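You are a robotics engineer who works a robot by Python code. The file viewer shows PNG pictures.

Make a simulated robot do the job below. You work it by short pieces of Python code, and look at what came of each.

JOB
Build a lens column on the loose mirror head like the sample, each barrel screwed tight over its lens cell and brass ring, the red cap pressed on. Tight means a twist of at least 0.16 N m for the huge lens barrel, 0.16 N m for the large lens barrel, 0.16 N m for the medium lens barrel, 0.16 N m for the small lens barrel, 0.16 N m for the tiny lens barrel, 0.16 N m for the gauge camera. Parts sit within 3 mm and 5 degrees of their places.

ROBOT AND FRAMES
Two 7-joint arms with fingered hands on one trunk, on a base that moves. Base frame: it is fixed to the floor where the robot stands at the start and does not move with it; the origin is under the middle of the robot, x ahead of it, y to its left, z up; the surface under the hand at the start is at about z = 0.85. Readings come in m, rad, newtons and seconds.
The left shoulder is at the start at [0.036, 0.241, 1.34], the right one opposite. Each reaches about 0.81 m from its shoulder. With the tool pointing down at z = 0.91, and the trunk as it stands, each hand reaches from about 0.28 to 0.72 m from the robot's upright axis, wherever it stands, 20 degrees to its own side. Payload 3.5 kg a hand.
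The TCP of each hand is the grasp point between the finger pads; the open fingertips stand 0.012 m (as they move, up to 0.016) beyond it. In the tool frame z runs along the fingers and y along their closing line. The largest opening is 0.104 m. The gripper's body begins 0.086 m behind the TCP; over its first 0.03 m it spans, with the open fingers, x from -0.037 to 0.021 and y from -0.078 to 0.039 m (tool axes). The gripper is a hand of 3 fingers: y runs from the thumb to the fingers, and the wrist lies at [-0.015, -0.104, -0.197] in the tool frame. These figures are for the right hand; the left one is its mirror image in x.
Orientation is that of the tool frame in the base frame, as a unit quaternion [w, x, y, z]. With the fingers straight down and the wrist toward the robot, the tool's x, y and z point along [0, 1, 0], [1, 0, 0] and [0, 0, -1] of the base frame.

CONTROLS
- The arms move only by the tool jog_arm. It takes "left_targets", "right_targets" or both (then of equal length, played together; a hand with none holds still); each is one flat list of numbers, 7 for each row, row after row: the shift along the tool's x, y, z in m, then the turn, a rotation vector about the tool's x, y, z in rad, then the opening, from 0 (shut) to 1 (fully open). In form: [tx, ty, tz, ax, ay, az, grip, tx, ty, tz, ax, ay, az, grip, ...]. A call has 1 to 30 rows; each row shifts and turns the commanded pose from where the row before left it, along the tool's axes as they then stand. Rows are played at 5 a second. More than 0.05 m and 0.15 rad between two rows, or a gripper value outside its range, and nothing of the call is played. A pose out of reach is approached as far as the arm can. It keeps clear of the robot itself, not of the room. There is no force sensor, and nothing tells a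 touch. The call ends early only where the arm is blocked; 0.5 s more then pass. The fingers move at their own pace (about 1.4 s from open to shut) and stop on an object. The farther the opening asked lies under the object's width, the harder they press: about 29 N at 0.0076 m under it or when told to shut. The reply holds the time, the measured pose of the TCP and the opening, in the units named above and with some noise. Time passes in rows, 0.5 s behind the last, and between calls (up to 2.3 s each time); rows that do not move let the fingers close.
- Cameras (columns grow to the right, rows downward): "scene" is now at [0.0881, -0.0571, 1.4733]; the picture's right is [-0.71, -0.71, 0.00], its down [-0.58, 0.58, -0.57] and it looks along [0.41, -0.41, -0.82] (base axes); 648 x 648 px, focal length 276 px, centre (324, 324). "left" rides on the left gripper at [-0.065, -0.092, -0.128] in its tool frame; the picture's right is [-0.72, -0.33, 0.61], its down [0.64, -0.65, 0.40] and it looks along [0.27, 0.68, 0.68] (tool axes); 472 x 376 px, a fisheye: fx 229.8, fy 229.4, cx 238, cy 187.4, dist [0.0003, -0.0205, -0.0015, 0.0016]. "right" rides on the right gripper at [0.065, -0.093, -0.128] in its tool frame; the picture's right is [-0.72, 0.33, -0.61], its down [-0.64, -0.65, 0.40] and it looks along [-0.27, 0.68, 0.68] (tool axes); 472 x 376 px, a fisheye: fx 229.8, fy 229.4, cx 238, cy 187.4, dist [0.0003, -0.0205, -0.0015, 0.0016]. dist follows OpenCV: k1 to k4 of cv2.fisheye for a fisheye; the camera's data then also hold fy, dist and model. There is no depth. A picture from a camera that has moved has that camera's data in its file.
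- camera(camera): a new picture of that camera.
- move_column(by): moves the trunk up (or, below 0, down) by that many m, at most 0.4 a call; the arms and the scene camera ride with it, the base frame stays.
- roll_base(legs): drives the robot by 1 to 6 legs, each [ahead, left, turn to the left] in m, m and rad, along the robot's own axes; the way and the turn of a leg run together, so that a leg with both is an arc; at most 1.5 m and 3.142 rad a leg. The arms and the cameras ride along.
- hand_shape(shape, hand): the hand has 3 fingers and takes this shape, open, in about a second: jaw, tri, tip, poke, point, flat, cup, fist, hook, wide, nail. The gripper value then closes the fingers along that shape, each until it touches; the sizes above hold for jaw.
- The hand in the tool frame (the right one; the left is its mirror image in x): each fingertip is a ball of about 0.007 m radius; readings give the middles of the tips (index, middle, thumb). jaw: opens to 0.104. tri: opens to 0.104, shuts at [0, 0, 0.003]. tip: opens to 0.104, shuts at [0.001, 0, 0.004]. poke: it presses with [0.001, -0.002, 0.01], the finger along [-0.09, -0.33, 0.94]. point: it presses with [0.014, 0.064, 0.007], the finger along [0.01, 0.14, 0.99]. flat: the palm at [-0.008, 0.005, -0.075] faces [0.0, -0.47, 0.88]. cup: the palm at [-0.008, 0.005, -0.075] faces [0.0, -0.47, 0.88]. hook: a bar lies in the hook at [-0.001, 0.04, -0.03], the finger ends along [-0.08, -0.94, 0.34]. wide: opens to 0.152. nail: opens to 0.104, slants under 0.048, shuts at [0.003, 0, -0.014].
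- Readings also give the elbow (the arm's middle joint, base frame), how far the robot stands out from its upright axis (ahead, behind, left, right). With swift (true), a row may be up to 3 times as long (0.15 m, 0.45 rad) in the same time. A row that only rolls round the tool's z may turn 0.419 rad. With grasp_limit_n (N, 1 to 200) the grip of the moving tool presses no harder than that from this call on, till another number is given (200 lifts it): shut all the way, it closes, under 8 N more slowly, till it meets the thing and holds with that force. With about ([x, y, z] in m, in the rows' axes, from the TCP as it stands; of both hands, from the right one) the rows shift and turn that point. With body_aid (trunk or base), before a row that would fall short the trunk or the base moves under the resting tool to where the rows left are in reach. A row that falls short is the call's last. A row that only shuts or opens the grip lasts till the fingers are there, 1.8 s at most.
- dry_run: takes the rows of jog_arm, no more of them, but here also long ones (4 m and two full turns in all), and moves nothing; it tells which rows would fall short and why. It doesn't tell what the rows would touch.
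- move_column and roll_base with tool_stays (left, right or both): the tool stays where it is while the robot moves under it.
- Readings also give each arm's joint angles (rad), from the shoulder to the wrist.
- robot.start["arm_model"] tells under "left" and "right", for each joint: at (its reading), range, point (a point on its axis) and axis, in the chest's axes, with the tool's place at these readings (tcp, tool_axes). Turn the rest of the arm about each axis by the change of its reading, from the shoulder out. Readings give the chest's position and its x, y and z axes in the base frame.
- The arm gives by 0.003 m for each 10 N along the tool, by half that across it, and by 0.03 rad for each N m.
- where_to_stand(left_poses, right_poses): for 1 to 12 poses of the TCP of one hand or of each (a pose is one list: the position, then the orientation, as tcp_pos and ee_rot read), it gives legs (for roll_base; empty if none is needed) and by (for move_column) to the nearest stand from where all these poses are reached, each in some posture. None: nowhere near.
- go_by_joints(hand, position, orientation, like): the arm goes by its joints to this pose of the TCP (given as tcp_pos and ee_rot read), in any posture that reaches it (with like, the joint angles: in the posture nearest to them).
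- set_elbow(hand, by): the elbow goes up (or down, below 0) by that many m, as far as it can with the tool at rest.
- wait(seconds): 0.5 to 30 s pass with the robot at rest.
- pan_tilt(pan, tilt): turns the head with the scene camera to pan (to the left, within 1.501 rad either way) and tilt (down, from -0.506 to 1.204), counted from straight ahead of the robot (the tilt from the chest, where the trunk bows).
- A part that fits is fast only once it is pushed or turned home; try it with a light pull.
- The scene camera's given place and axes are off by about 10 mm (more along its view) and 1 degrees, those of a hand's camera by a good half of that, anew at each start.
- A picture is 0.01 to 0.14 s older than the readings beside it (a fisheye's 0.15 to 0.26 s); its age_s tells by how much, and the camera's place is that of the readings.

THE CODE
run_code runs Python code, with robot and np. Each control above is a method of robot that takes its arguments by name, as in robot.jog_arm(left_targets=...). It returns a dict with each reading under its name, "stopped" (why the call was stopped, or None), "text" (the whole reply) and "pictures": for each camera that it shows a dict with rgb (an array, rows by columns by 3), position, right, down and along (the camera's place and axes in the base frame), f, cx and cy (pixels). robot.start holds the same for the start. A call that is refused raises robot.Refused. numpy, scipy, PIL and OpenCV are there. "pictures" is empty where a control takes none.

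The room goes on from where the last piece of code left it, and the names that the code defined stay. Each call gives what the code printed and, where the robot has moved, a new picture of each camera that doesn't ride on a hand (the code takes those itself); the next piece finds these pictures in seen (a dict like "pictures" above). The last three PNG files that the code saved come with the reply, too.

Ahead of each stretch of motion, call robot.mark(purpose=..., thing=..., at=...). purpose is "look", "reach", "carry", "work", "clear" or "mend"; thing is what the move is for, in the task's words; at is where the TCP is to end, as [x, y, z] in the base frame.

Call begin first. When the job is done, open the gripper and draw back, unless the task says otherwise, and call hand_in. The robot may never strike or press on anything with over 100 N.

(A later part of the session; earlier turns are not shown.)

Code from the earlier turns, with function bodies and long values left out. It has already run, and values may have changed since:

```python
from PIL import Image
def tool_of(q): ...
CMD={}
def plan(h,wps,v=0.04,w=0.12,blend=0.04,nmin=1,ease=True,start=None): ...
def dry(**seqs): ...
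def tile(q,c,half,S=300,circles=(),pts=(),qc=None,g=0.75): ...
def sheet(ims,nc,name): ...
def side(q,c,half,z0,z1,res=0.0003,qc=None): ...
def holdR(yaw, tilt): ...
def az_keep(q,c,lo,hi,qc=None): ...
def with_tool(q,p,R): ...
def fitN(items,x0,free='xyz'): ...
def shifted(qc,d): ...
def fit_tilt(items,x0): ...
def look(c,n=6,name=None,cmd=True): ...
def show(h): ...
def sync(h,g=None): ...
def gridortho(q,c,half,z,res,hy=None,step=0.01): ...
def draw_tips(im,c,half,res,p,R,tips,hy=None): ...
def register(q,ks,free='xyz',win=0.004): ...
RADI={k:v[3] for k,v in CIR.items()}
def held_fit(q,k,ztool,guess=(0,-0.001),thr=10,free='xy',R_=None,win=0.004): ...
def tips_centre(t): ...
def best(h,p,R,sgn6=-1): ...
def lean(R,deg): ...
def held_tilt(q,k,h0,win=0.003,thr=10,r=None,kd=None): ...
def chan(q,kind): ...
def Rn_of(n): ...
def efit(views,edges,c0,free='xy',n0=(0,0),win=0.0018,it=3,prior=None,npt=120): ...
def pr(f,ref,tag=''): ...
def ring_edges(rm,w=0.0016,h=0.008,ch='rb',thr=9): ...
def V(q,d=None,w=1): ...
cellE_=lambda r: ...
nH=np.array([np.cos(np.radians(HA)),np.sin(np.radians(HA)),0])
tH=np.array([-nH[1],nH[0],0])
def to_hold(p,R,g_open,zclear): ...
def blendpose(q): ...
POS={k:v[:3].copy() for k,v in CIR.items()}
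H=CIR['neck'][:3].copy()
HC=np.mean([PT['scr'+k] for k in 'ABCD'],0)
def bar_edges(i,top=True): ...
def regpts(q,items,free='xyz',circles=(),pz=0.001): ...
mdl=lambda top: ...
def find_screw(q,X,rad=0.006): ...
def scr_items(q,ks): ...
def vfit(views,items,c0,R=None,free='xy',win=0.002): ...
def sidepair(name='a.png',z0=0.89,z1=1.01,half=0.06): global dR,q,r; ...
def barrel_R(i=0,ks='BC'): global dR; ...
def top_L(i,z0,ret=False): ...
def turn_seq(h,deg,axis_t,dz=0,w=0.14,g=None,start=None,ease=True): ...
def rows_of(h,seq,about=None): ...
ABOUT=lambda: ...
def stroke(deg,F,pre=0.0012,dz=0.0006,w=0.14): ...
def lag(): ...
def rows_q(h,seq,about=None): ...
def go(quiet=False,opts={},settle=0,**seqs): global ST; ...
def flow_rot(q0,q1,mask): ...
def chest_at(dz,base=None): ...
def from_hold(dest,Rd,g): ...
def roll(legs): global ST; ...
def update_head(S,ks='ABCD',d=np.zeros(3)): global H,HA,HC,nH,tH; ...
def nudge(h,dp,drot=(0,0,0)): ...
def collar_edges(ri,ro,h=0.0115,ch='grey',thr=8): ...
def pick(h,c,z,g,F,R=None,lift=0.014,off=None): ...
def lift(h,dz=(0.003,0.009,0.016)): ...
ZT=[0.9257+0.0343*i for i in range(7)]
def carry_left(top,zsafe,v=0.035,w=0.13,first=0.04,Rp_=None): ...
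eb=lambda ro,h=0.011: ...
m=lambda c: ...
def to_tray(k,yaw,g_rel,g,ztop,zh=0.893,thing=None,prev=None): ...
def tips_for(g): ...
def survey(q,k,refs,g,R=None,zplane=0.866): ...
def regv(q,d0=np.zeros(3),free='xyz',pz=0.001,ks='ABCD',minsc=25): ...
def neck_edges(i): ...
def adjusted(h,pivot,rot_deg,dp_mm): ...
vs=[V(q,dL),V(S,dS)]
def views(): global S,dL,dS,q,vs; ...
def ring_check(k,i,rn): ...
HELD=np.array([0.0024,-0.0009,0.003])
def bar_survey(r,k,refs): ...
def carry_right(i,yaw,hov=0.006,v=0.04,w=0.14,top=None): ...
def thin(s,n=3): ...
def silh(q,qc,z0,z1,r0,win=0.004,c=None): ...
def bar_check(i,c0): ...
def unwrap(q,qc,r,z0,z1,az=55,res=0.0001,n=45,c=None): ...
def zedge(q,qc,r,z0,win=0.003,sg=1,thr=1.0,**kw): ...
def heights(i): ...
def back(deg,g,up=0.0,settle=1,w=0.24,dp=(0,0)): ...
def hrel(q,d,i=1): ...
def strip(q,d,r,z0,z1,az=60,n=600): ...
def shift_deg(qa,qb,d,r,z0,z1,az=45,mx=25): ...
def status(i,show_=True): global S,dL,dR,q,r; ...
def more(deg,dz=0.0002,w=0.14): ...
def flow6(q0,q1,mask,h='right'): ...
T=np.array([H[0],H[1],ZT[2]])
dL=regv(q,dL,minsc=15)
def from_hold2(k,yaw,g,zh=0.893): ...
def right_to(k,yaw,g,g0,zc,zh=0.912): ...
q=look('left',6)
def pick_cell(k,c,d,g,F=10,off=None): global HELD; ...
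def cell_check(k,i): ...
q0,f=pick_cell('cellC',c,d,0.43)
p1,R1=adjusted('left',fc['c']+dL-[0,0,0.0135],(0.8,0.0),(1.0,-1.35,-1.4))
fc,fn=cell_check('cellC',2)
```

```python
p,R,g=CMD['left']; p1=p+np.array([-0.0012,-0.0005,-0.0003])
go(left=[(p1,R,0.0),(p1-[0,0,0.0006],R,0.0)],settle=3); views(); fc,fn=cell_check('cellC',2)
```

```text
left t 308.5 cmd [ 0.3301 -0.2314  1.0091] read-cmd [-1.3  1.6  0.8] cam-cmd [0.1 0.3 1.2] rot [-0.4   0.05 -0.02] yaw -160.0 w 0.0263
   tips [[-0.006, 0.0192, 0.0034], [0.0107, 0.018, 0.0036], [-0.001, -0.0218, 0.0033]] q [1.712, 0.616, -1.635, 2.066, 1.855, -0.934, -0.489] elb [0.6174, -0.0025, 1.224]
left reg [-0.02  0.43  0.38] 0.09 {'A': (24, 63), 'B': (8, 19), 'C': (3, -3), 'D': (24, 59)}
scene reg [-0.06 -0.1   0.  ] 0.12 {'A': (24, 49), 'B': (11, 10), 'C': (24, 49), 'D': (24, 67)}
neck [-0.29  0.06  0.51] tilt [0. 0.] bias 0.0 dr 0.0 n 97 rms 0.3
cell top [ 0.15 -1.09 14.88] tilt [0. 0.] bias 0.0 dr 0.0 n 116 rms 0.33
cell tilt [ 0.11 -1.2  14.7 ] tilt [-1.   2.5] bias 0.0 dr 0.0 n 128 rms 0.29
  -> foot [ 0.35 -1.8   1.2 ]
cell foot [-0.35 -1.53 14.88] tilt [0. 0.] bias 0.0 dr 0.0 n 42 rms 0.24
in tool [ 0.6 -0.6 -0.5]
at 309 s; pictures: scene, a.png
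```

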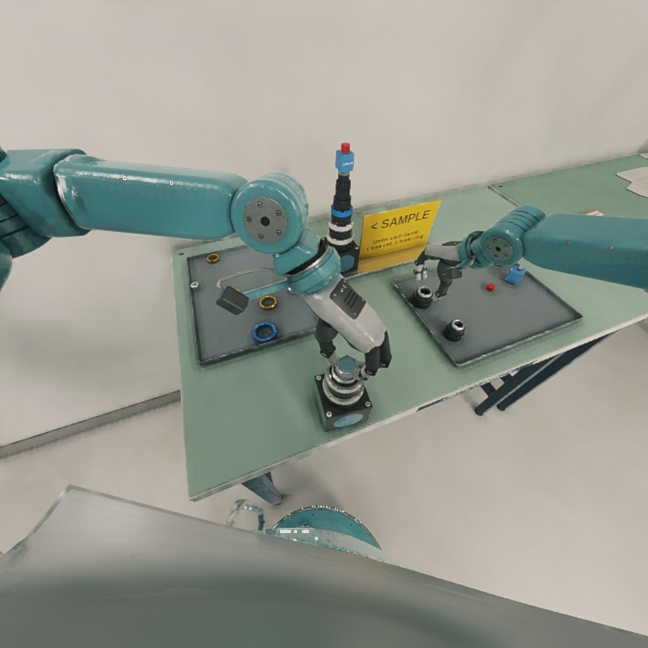

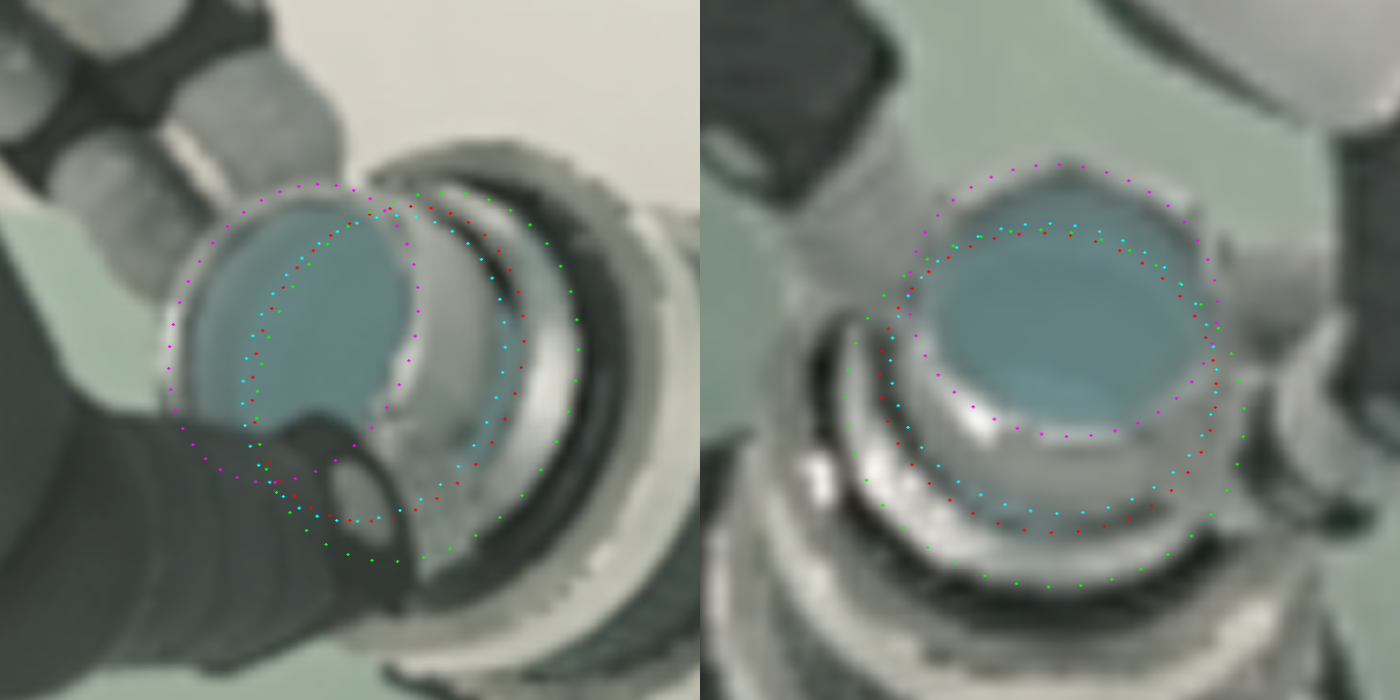

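```python
p,R,g=CMD['left']; p1=p+np.array([-0.0002,0.0012,0])
go(left=[(p1-[0,0,z],R,0.0) for z in (0.0002,0.001,0.0022,0.0035,0.0043)],settle=2); views(); fc,fn=cell_check('cellC',2)
```

```text
left t 310.0 cmd [ 0.3299 -0.2302  1.0048] read-cmd [1.5 0.2 1.5] cam-cmd [ 0.6 -0.3 -0.4] rot [-0.42  0.05  0.06] yaw -159.9 w 0.0287
   tips [[-0.006, 0.0192, 0.0034], [0.0107, 0.018, 0.0036], [0.0004, -0.0212, 0.001]] q [1.703, 0.62, -1.641, 2.068, 1.847, -0.929, -0.49] elb [0.6214, -0.0035, 1.2181]
left reg [-0.47  0.84  0.28] 0.14 {'A': (24, 63), 'B': (6, 20), 'C': (0, 0), 'D': (24, 63)}
scene reg [-0.08 -0.08  0.  ] 0.13 {'A': (24, 42), 'B': (6, 11), 'C': (24, 50), 'D': (24, 61)}
neck [-0.31 -0.04  0.43] tilt [0. 0.] bias 0.0 dr 0.0 n 90 rms 0.33
cell top [ 0.17 -1.23 10.53] tilt [0. 0.] bias 0.0 dr 0.0 n 133 rms 0.3
cell tilt [-0.2  -0.75 10.91] tilt [-4.4  1.7] bias 0.0 dr 0.0 n 133 rms 0.26
  -> foot [ 0.84 -1.15 -2.59]
cell foot [-0.16 -4.14 10.53] tilt [0. 0.] bias 0.0 dr 0.0 n 36 rms 0.28
in tool [ 1.4 -0.1 -0.3]
at 310 s; pictures: scene, a.png
```

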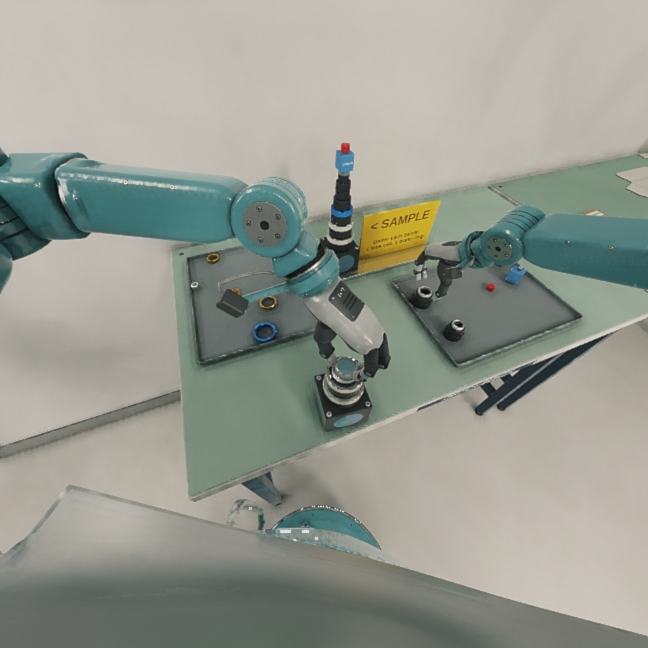

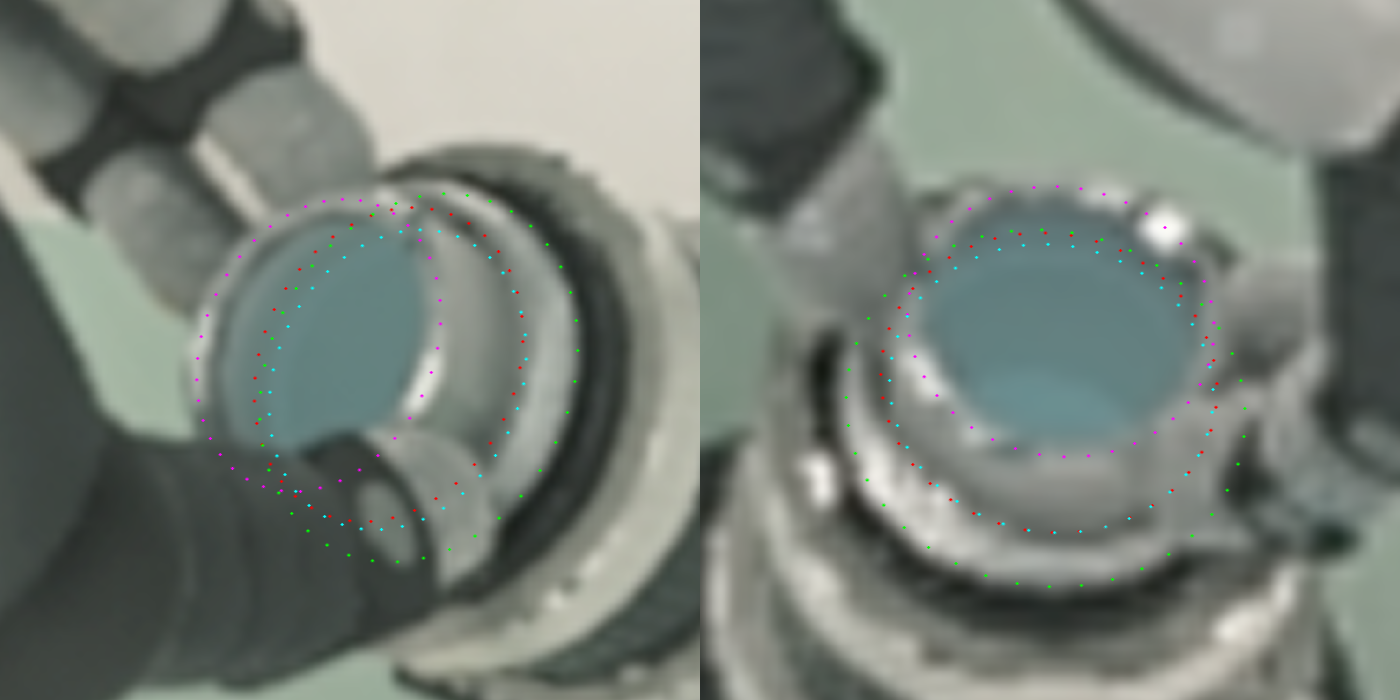

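```python
q=to_tray('ringC',-62,0.4,0.43,ZT[2]+0.008,thing='medium brass ring',prev='medium lens cell')
c,d=survey(q,'ringC',['ringE','cellD'],0.43)
S=look('scene',8); dS=regv(S,free='xy')
fc=efit([V(S,dS)],cellE_(RADI['cellC']),T+[0,0,0.0083],'z',win=0.0015); pr(fc,T,'cell')
```

```text
left t 314.9 cmd [ 0.6285 -0.2854  0.893 ] read-cmd [-0.3 -1.   0.6] cam-cmd [ 1.5 -1.3  0.5] rot [-0.24 -0.09 -0.08] yaw -62.1 w 0.0447
   tips [[-0.0061, 0.0286, 0.0043], [0.0116, 0.0302, 0.0038], [0.0003, -0.0301, 0.0023]] q [1.513, 0.88, -1.754, 1.745, 0.815, -0.873, 1.066] elb [0.6403, 0.0766, 1.1744]
reg [ 0.   1.2 -0.1] 0.27 part [-0.1  0.   0. ]
scene reg [-0.06 -0.08  0.  ] 0.12 {'A': (24, 48), 'B': (8, 16), 'C': (24, 51), 'D': (24, 61)}
cell [0.   0.   9.98] tilt [0. 0.] bias 0.0 dr 0.0 n 94 rms 0.36
at 315 s; pictures: scene, a.png
```

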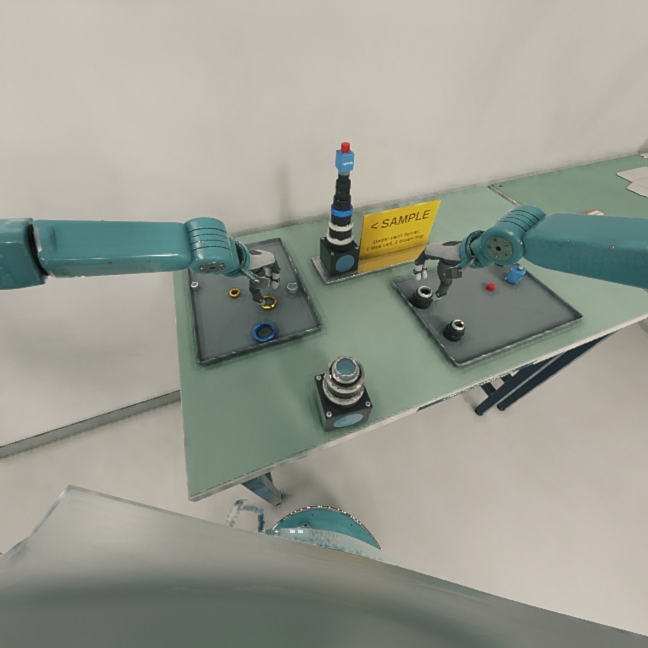

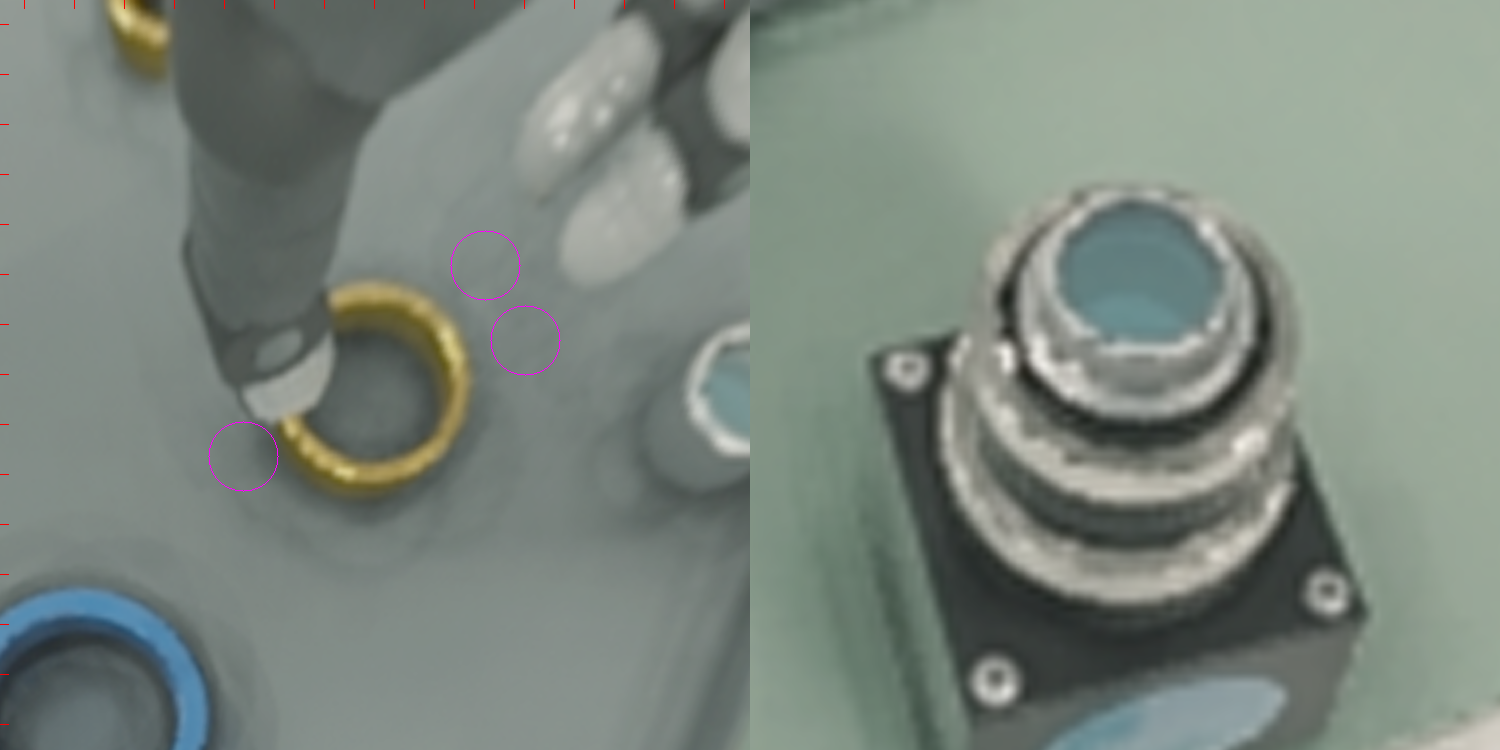

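```python
def pick_ring(k,c,d,g,z=0.8628,off=None):
    global q
    q0=pick('left',c,z+d[2],g,5,off=off)
    print(held_fit(q0,k,0.0025)[::2],tips_centre(q0['tips']))
    robot.mark(purpose="carry",thing=NAME[k[-1]]+" brass ring",at=[float(H[0]),float(H[1]),ZT['ABCDE'.index(k[-1])]+0.011])
    q=lift('left',(0.003,0.006,0.011,0.018)); p,R=tool_of(q)
    for nm,qq in (('floor',q0),('lifted',q)):
        p,R=tool_of(qq)
        for fr in ('xy','xyab'):
            f=efit([V(qq)],ring_edges(RADI[k]),p+R@np.array([0.0022,-0.001,0.0028]),fr,win=0.002); print(nm,fr,np.round(R.T@(f['c']-p)*1e3,2),f['tilt'],f['n'],f['rms'])
    sheet([tile(q0,tool_of(q0)[0],0.04,600),tile(q,p,0.04,600,pts=f['pts'][0])],2,'a.png'); return R.T@(f['c']-p)
NAME=dict(zip('ABCDE',['huge','large','medium','small','tiny']))
HELD=pick_ring('ringC',c,d,0.43)
```

```text
left t 317.1 cmd [ 0.6284 -0.2842  0.8628] read-cmd [ 1.  -0.9  3.7] cam-cmd [ 0.5 -0.7  2.9] rot [-0.27 -0.   -0.07] yaw -62.1 w 0.0352
   tips [[-0.0061, 0.0218, 0.0044], [0.0103, 0.0214, 0.0044], [0.001, -0.0291, 0.0024]] q [1.47, 0.855, -1.785, 1.702, 0.756, -0.819, 1.108] elb [0.6376, 0.0707, 1.1623]
(array([ 0.00249866, -0.00126838,  0.00250011]), 0.3) (array([ 0.0015, -0.0031]), np.float64(0.026))
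left t 318.4 cmd [ 0.6284 -0.2842  0.8808] read-cmd [ 0.9 -0.9  0.2] cam-cmd [ 1.1 -0.2 -1.3] rot [-0.22 -0.1  -0.12] yaw -62.1 w 0.034
   tips [[-0.0056, 0.0207, 0.0039], [0.0103, 0.0214, 0.0044], [-0.0001, -0.0269, 0.003]] q [1.496, 0.873, -1.773, 1.731, 0.785, -0.848, 1.089] elb [0.6411, 0.076, 1.1728]
floor xy [ 2.68 -0.51  2.8 ] [0. 0.] 102 0.33
floor xyab [ 2.67 -0.44  2.8 ] [-0.7 -1.6] 101 0.26
lifted xy [ 2.4  -0.67  2.8 ] [0. 0.] 122 0.35
lifted xyab [ 2.4  -0.66  2.8 ] [-0.6  0.7] 118 0.27
at 318 s; pictures: scene, a.png
```

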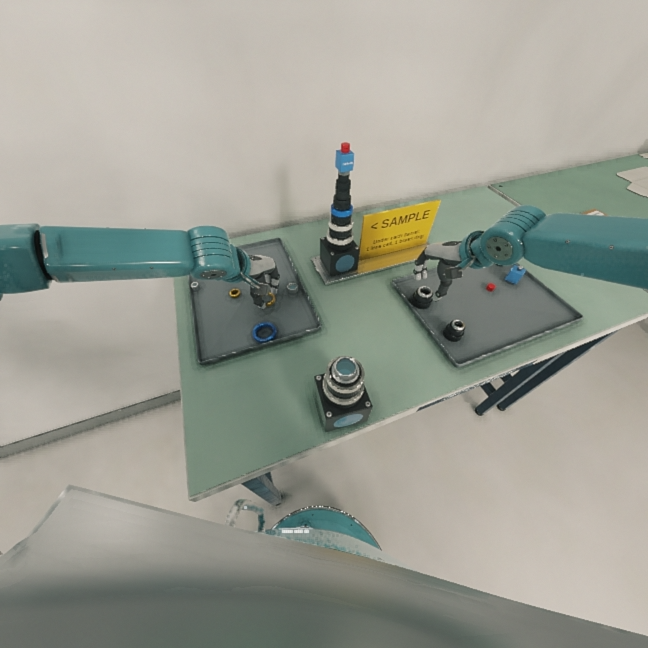

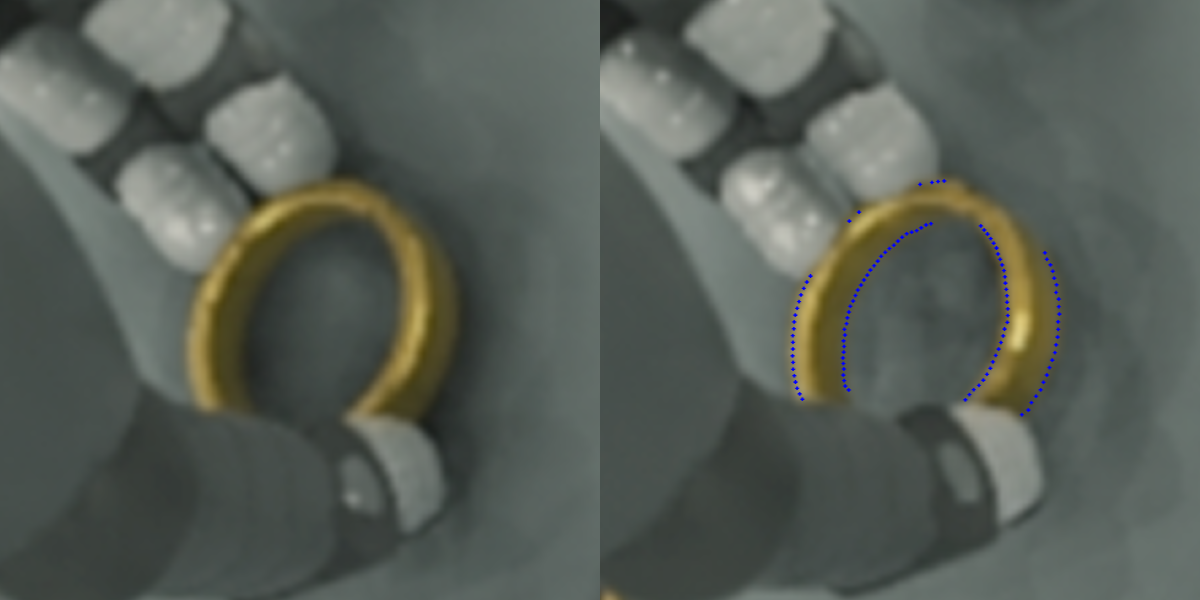

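```python
s=carry_left([H[0]-0.0003,H[1]+0.0004,ZT[2]+0.0195],ZT[2]+0.038,v=0.03,w=0.12)
go(left=s,settle=4); views(); f=ring_check('ringC',2,0)
def cell_in_ring(k,i):
    T=np.array([H[0],H[1],ZT[i]])
    try:
        fc=efit(vs,[(RADI[k]-0.00125,0,110,181,'up','grey',8)],T+[0,0,.0083],'xyz',win=0.0012); pr(fc,T,'cell inner LS')
        fc=efit(vs,[(RADI[k],0,110,181,'ridge','grey',8)],T+[0,0,.0083],'xyz',win=0.0012); pr(fc,T,'cell ridge LS')
    except Exception as e: print('cell fit failed')
    fn=efit(vs,neck_edges(i)[1:],T,'xyz',win=0.0015); pr(fn,T,'neck')
cell_in_ring('cellC',2)
```

```text
left t 323.1 cmd [ 0.329  -0.2287  1.0166] read-cmd [ 1.8  0.9 -0.4] cam-cmd [ 0.6  0.5 -1.1] rot [-0.37  0.25 -0.14] yaw -160.1 w 0.0312
   tips [[-0.0056, 0.0207, 0.0039], [0.0103, 0.0214, 0.0044], [0.0007, -0.0276, 0.0044]] q [1.702, 0.634, -1.611, 2.086, 1.847, -0.942, -0.482] elb [0.6251, 0.0006, 1.2214]
left reg [-0.89  0.34  0.48] 0.17 {'A': (24, 55), 'B': (6, 11), 'C': (0, -4), 'D': (24, 56)}
scene reg [-0.07 -0.09  0.  ] 0.12 {'A': (24, 44), 'B': (5, 5), 'C': (24, 50), 'D': (24, 60)}
ring xyz [ 1.36 -0.11 18.36] tilt [0. 0.] bias 0.0 dr 0.0 n 258 rms 0.34
ring tilt [ 1.58  0.14 18.7 ] tilt [2.  0.6] bias -0.26 dr 0.0 n 284 rms 0.28
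ring bottom [ 1.31  0.06 10.7 ] in tool [ 2.7 -1.6  3.1]
 only L [ 0.62  0.23 18.7 ] tilt [2.  0.6] bias -0.8 dr 0.0 n 127 rms 0.29
 only S [ 1.65  0.24 18.7 ] tilt [2.  0.6] bias -0.17 dr 0.0 n 186 rms 0.22
cell inner LS [0.48 0.36 9.77] tilt [0. 0.] bias 0.0 dr 0.0 n 20 rms 0.25
cell ridge LS [ 1.   -0.87  7.79] tilt [0. 0.] bias 0.0 dr 0.0 n 19 rms 0.25
neck [-0.3  -0.39  0.44] tilt [0. 0.] bias 0.0 dr 0.0 n 74 rms 0.22
at 323 s; pictures: scene, a.png
```

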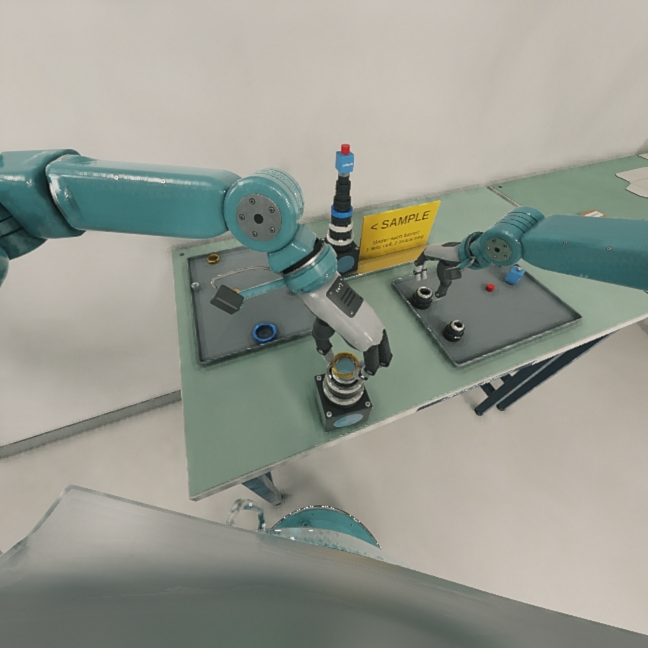

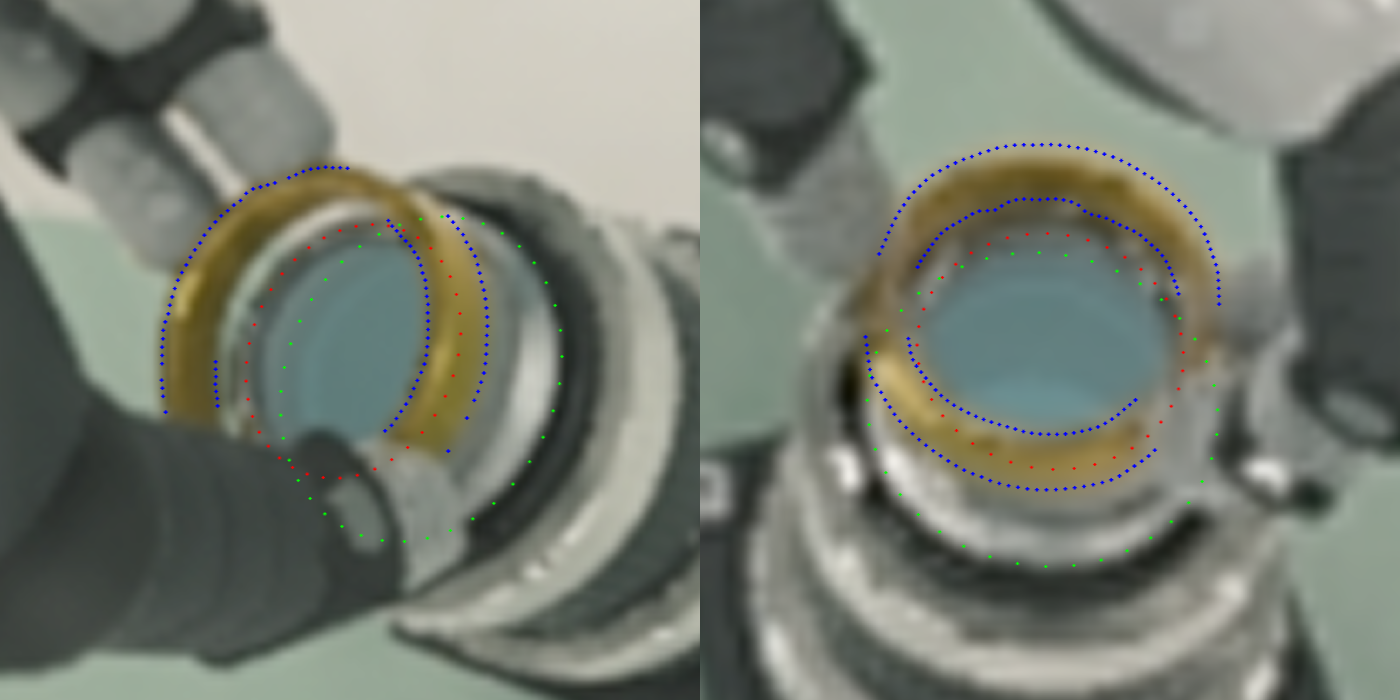

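```python
p,R,g=CMD['left']; p1=p+np.array([-0.0008,-0.0004,0])
go(left=[(p1-[0,0,z],R,0.0) for z in (0.0005,0.0015,0.003,0.005,0.008,0.0102)],settle=2)
views(); f=ring_check('ringC',2,0); cell_in_ring('cellC',2)
```

```text
left t 324.8 cmd [ 0.3282 -0.2291  1.0064] read-cmd [1.6 0.9 0.9] cam-cmd [1.2 0.6 1. ] rot [-0.34  0.17 -0.01] yaw -160.0 w 0.0323
   tips [[-0.0056, 0.0207, 0.0039], [0.0103, 0.0214, 0.0044], [-0.0001, -0.0268, 0.0034]] q [1.719, 0.63, -1.649, 2.087, 1.847, -0.909, -0.487] elb [0.6222, -0.0003, 1.2201]
left reg [-0.92  0.33  0.5 ] 0.12 {'A': (24, 65), 'B': (8, 7), 'C': (0, -1), 'D': (24, 59)}
scene reg [-0.12 -0.05  0.  ] 0.13 {'A': (24, 46), 'B': (6, 4), 'C': (24, 51), 'D': (24, 65)}
ring xyz [ 0.98 -0.27  9.07] tilt [0. 0.] bias 0.0 dr 0.0 n 214 rms 0.26
ring tilt [0.79 0.02 9.64] tilt [-1.8  0.7] bias -0.23 dr 0.0 n 266 rms 0.27
ring bottom [ 1.05 -0.07  1.64] in tool [ 2.4 -1.7  1.9]
 only L [0.37 0.34 9.64] tilt [-1.8  0.7] bias -0.54 dr 0.0 n 104 rms 0.31
 only S [ 0.99 -0.33  9.64] tilt [-1.8  0.7] bias -0.19 dr 0.0 n 183 rms 0.25
cell inner LS [0.25 0.81 9.62] tilt [0. 0.] bias 0.0 dr 0.0 n 93 rms 0.16
cell ridge LS [0.17 0.44 9.62] tilt [0. 0.] bias 0.0 dr 0.0 n 92 rms 0.2
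neck [-0.09 -0.28  0.6 ] tilt [0. 0.] bias 0.0 dr 0.0 n 64 rms 0.21
at 325 s; pictures: scene, a.png
```

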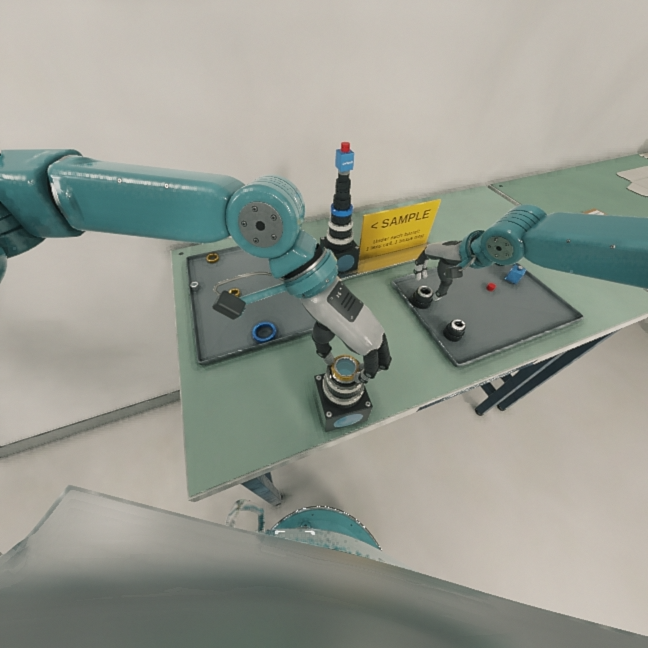

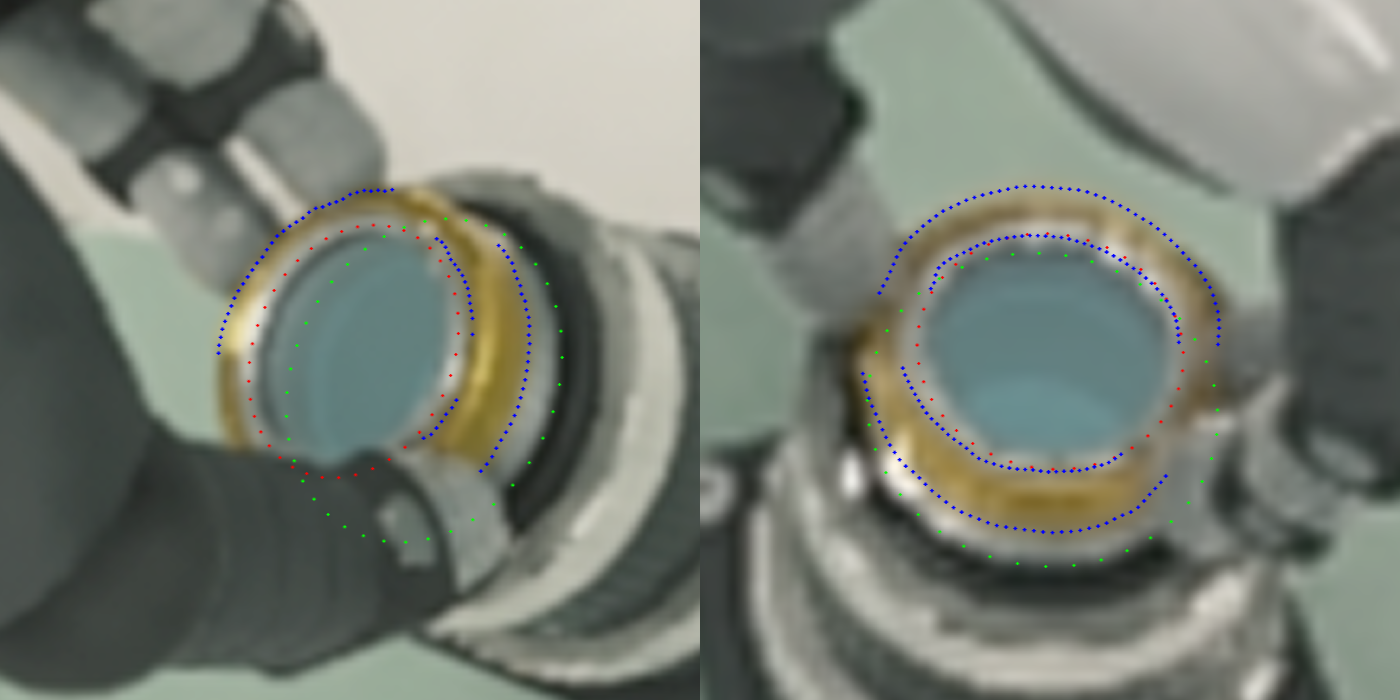

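```python
r=look('right',8); cb,db=bar_survey(r,'barC',['barD'])
f=efit([V(r)],bar_edges(2),cb,'xyz',win=0.002); pr(f,POS['barC'],'with skirt')
RH=holdR(-24-90,22); PH=np.array([HC[0],HC[1],0.888])+0.016*nH+0.001*tH
p,R,_=CMD['left']; sL=to_hold(p,R,0.48,ZT[2]+0.04)
pr_,Rr,_=CMD['right']; pg=cb-Rr@np.array([-0.0027,-0.0008,0]); pg[2]=0.8725+db[2]; print(pg)
sR=plan('right',[(pg+[0,0,0.028],Rr,0.53),(pg,Rr,0.53)],v=0.011,blend=0.005)
sR=[tuple(CMD['right'])]*(len(sL)-len(sR)-1)+sR
dry(left=sL[1:],right=sR)
Image.fromarray(draw_tips(gridortho(r,cb,0.075,0.866,0.0002),cb,0.075,0.0002,pg,Rr,[[-a,b,cc_] for a,b,cc_ in tips_for(0.53)])).save('b.png')
assert np.abs(cb-POS['barC']).max()<0.006
robot.mark(purpose="clear",thing="medium brass ring",at=[float(v) for v in CMD['left'][0]])
go(left=sL[:1],quiet=True)
robot.mark(purpose="reach",thing="mirror head and medium lens barrel",at=[float(v) for v in PH])
go(left=sL[1:],right=sR,settle=2)
q=look('left',8); r=look('right',6); dL=regv(q,minsc=15)
p,R,_=CMD['left']; print('head in tool',np.round(R.T@(HC+dL-p)*1e3,1))
sheet([tile(r,CMD['right'][0],0.06,750),side(q,H,0.06,0.92,1.04,0.00016,qc=V(q,dL)[1])],2,'a.png')
```

```text
barD [ 1.48 -0.7   0.  ] tilt [0. 0.] bias 0.0 dr 0.0 n 57 rms 0.14
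barC [ 1.5  -0.39  0.  ] tilt [0. 0.] bias 0.0 dr 0.0 n 120 rms 0.33
reg [ 1.5 -0.6 -0.2] 0.31
barC [ 1.56 -0.5  -0.16] tilt [0. 0.] bias 0.0 dr 0.0 n 120 rms 0.32
with skirt [ 1.4  -0.19  0.03] tilt [0. 0.] bias 0.0 dr 0.0 n 156 rms 0.34
[ 0.3837278  -0.55822068  0.87233838]
18 rows: every row is in reach
left t 330.1 cmd [ 0.3453 -0.2377  0.888 ] read-cmd [0.4 2.2 0.6] cam-cmd [ 2.5  0.6 -1.1] rot [-0.11  0.08 -0.1 ] yaw -114.1 w 0.097
   tips [[-0.0057, 0.059, 0.0033], [0.0122, 0.0581, 0.0043], [0.0004, -0.0589, 0.0019]] q [0.974, 0.597, -1.363, 1.361, 2.424, -1.073, -0.445] elb [0.5851, 0.0414, 1.0494]
right t 330.1 cmd [ 0.3837 -0.5582  0.8723] read-cmd [-1.4 -0.   0.1] cam-cmd [-1.8 -0.5 -1.1] rot [-0.04 -0.05 -0.48] yaw -25.5 w 0.0552
   tips [[0.0066, 0.0348, 0.0043], [-0.0114, 0.0344, 0.0039], [-0.0001, -0.0349, 0.0027]] q [1.623, 0.398, -2.014, 1.14, 1.457, -0.497, 0.398] elb [0.0402, -0.4379, 1.1873]
left reg [ 0.56 -0.83  0.55] 0.35 {'A': (24, 46), 'B': (16, 56), 'C': (0, 2), 'D': (15, 24)}
head in tool [-37.3   0.4   1.3]
at 330 s; pictures: scene, b.png, a.png
```

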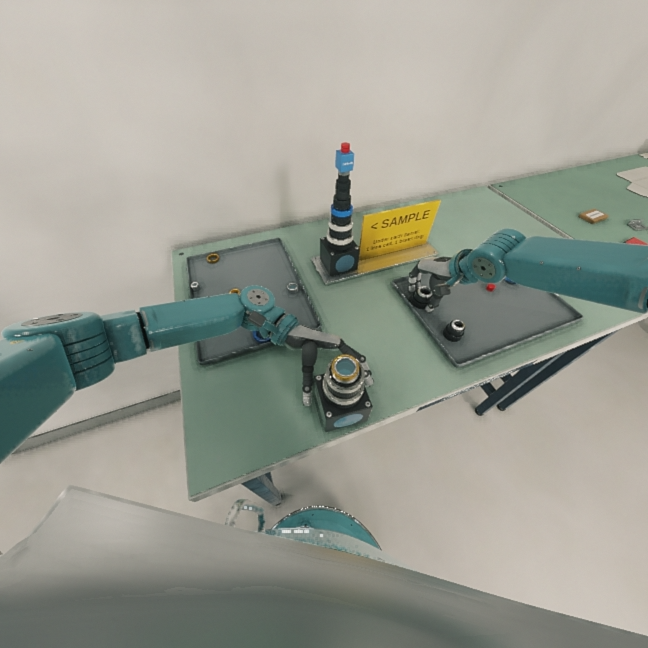

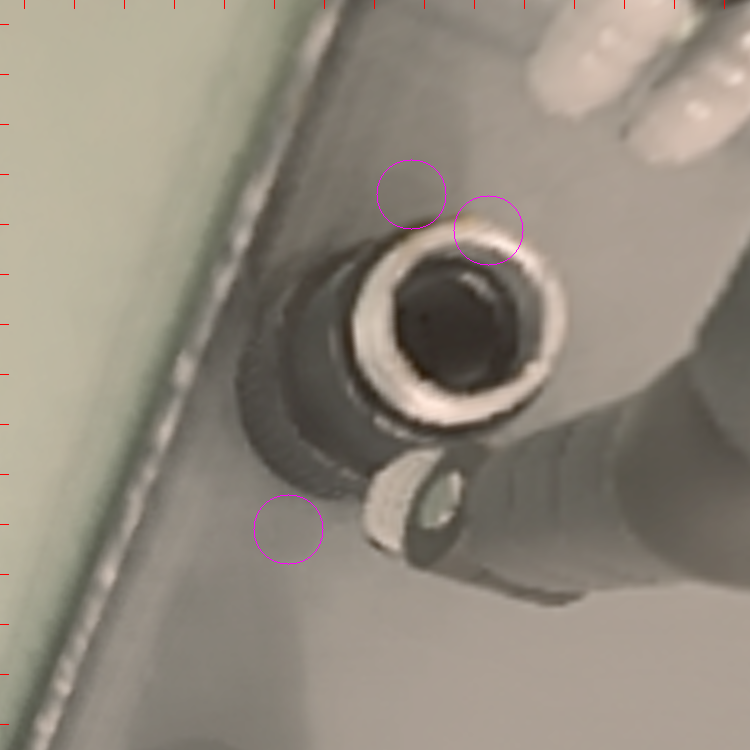

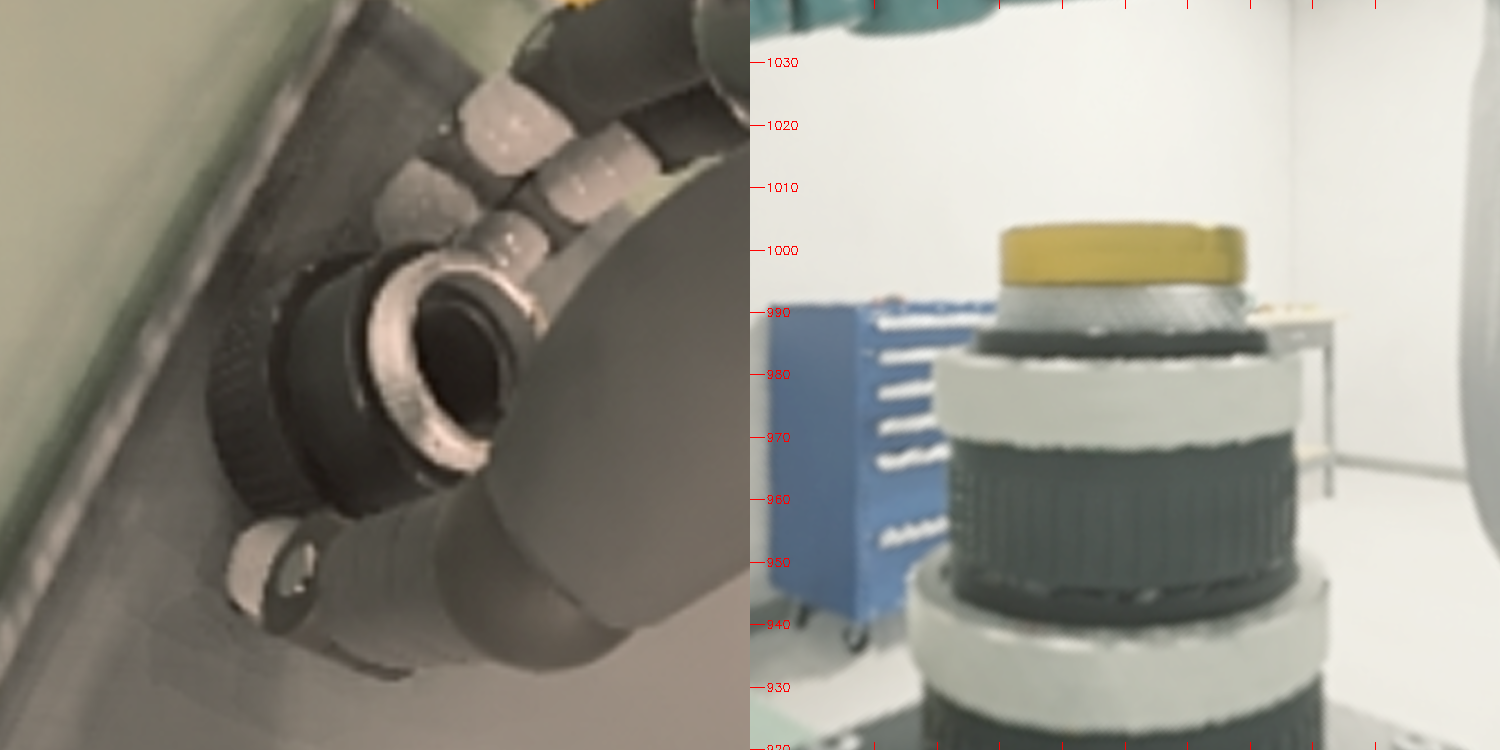

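```python
go(left=[(CMD['left'][0],CMD['left'][1],0.0)],right=[(CMD['right'][0],CMD['right'][1],0.0)],opts=dict(grasp_limit_n=25),settle=1)
r=look('right',6); S=look('scene',8); update_head(S,'ACD')
p,R,_=CMD['right']
f=efit([V(r)],bar_edges(2)[:1],p+R@np.array([-0.0027,-0.001,-0.0219]),'xy',win=0.003); HB=R.T@(f['c']-p); print('in tool',np.round(HB*1e3,1),f['n'],f['rms'],tips_centre(r['tips']))
assert f['n']>30 and np.abs(HB[:2]-[-0.0027,-0.001]).max()<0.003
s=carry_right(2,185); s=[(a+np.array([0.0008,0.0018,0])*min(1,j/10),b,g) for j,(a,b,g) in enumerate(s)]; dry(right=s)
robot.mark(purpose="carry",thing="medium lens barrel",at=[float(H[0]),float(H[1]),1.01])
go(right=s,settle=3,opts=dict(grasp_limit_n=16))
r=look('right',8); q=look('left',8); S=look('scene',6)
dL=regv(q,dL,minsc=15); dR=regv(r,minsc=40); dS=regv(S,free='xy')
p,R,g=CMD['right']
f=bar_check(2,p+R@HB-dR); print('in tool',np.round(R.T@(f['c']+dR-p)*1e3,1))
Image.fromarray(side(q,H,0.06,0.95,1.07,0.00016,qc=V(q,dL)[1])).save('b.png')
```

```text
left t 334.0 cmd [ 0.3453 -0.2377  0.888 ] read-cmd [ 1.6  0.3 -0.3] cam-cmd [ 1.4  1.6 -1. ] rot [ 0.03  0.04 -0.71] yaw -114.7 w 0.0754
   tips [[-0.0054, 0.0445, 0.004], [0.0104, 0.0463, 0.0044], [0.0, -0.0443, 0.0026]] q [0.979, 0.59, -1.367, 1.354, 2.423, -1.082, -0.443] elb [0.5802, 0.0382, 1.049]
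right t 334.0 cmd [ 0.3837 -0.5582  0.8723] read-cmd [-1.6 -0.3  0.1] cam-cmd [-2.1 -0.8 -1.1] rot [-0.02 -0.06 -0.51] yaw -25.5 w 0.0367
   tips [[0.0049, 0.0261, 0.0035], [-0.0118, 0.0262, 0.0034], [0.001, -0.0275, 0.0034]] q [1.623, 0.398, -2.014, 1.14, 1.457, -0.497, 0.398] elb [0.0402, -0.4379, 1.1873]
head [ 0.3307 -0.2311  0.9215] yaw -28.0 ['A', 'C', 'D'] res 0.15
in tool [ -4.8  -0.2 -21.9] 78 0.26 (array([-0.0036, -0.0002]), np.float64(0.0277))
30 rows: every row is in reach
right t 341.1 cmd [ 0.3318 -0.2341  1.0256] read-cmd [-1.4  0.8  0.4] cam-cmd [ 0.2  0.2 -0.3] rot [ 0.08 -0.33 -0.58] yaw -175.6 w 0.0364
   tips [[0.0064, 0.0262, 0.004], [-0.0114, 0.0258, 0.0036], [0.0002, -0.0291, 0.0028]] q [1.815, -0.187, -1.695, 1.375, 2.051, -2.007, -2.578] elb [0.1881, -0.3403, 1.2505]
left reg [ 1.05 -0.49  0.44] 0.25 {'A': (24, 32), 'B': (17, 54), 'C': (0, 1), 'D': (15, 23)}
right reg [0.95 2.18 1.05] 0.32 {'A': (24, 87), 'B': (24, 117), 'C': (8, 27), 'D': (9, 23)}
scene reg [-0.03 -0.    0.  ] 0.11 {'A': (24, 46), 'B': (0, 1), 'C': (24, 53), 'D': (24, 57)}
top R [  0.33  -0.58 120.82] tilt [0. 0.] bias 0.0 dr 0.0 n 73 rms 0.32
top S [  0.29  -1.74 120.82] tilt [0. 0.] bias 0.0 dr 0.0 n 88 rms 0.3
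rim R [  0.97  -1.54 120.82] tilt [0. 0.] bias 0.0 dr 0.0 n 27 rms 0.26
rim L [  0.65   0.21 120.82] tilt [0. 0.] bias 0.0 dr 0.0 n 10 rms 0.33
rim S [  0.4   -1.43 120.82] tilt [0. 0.] bias 0.0 dr 0.0 n 33 rms 0.26
rim all [  1.07  -1.37 120.85] tilt [0. 0.] bias 0.0 dr 0.0 n 65 rms 0.31
top RS [  0.47  -0.86 121.06] tilt [0. 0.] bias 0.0 dr 0.0 n 144 rms 0.35
skirt (np.float64(-1.5), np.float64(23.98), array([-0.28,  0.96])) ring (np.float64(0.03), np.float64(19.72), array([-0.28,  0.96]))
in tool [ -3.8  -1.3 -21.9]
at 341 s; pictures: scene, a.png, b.png
```

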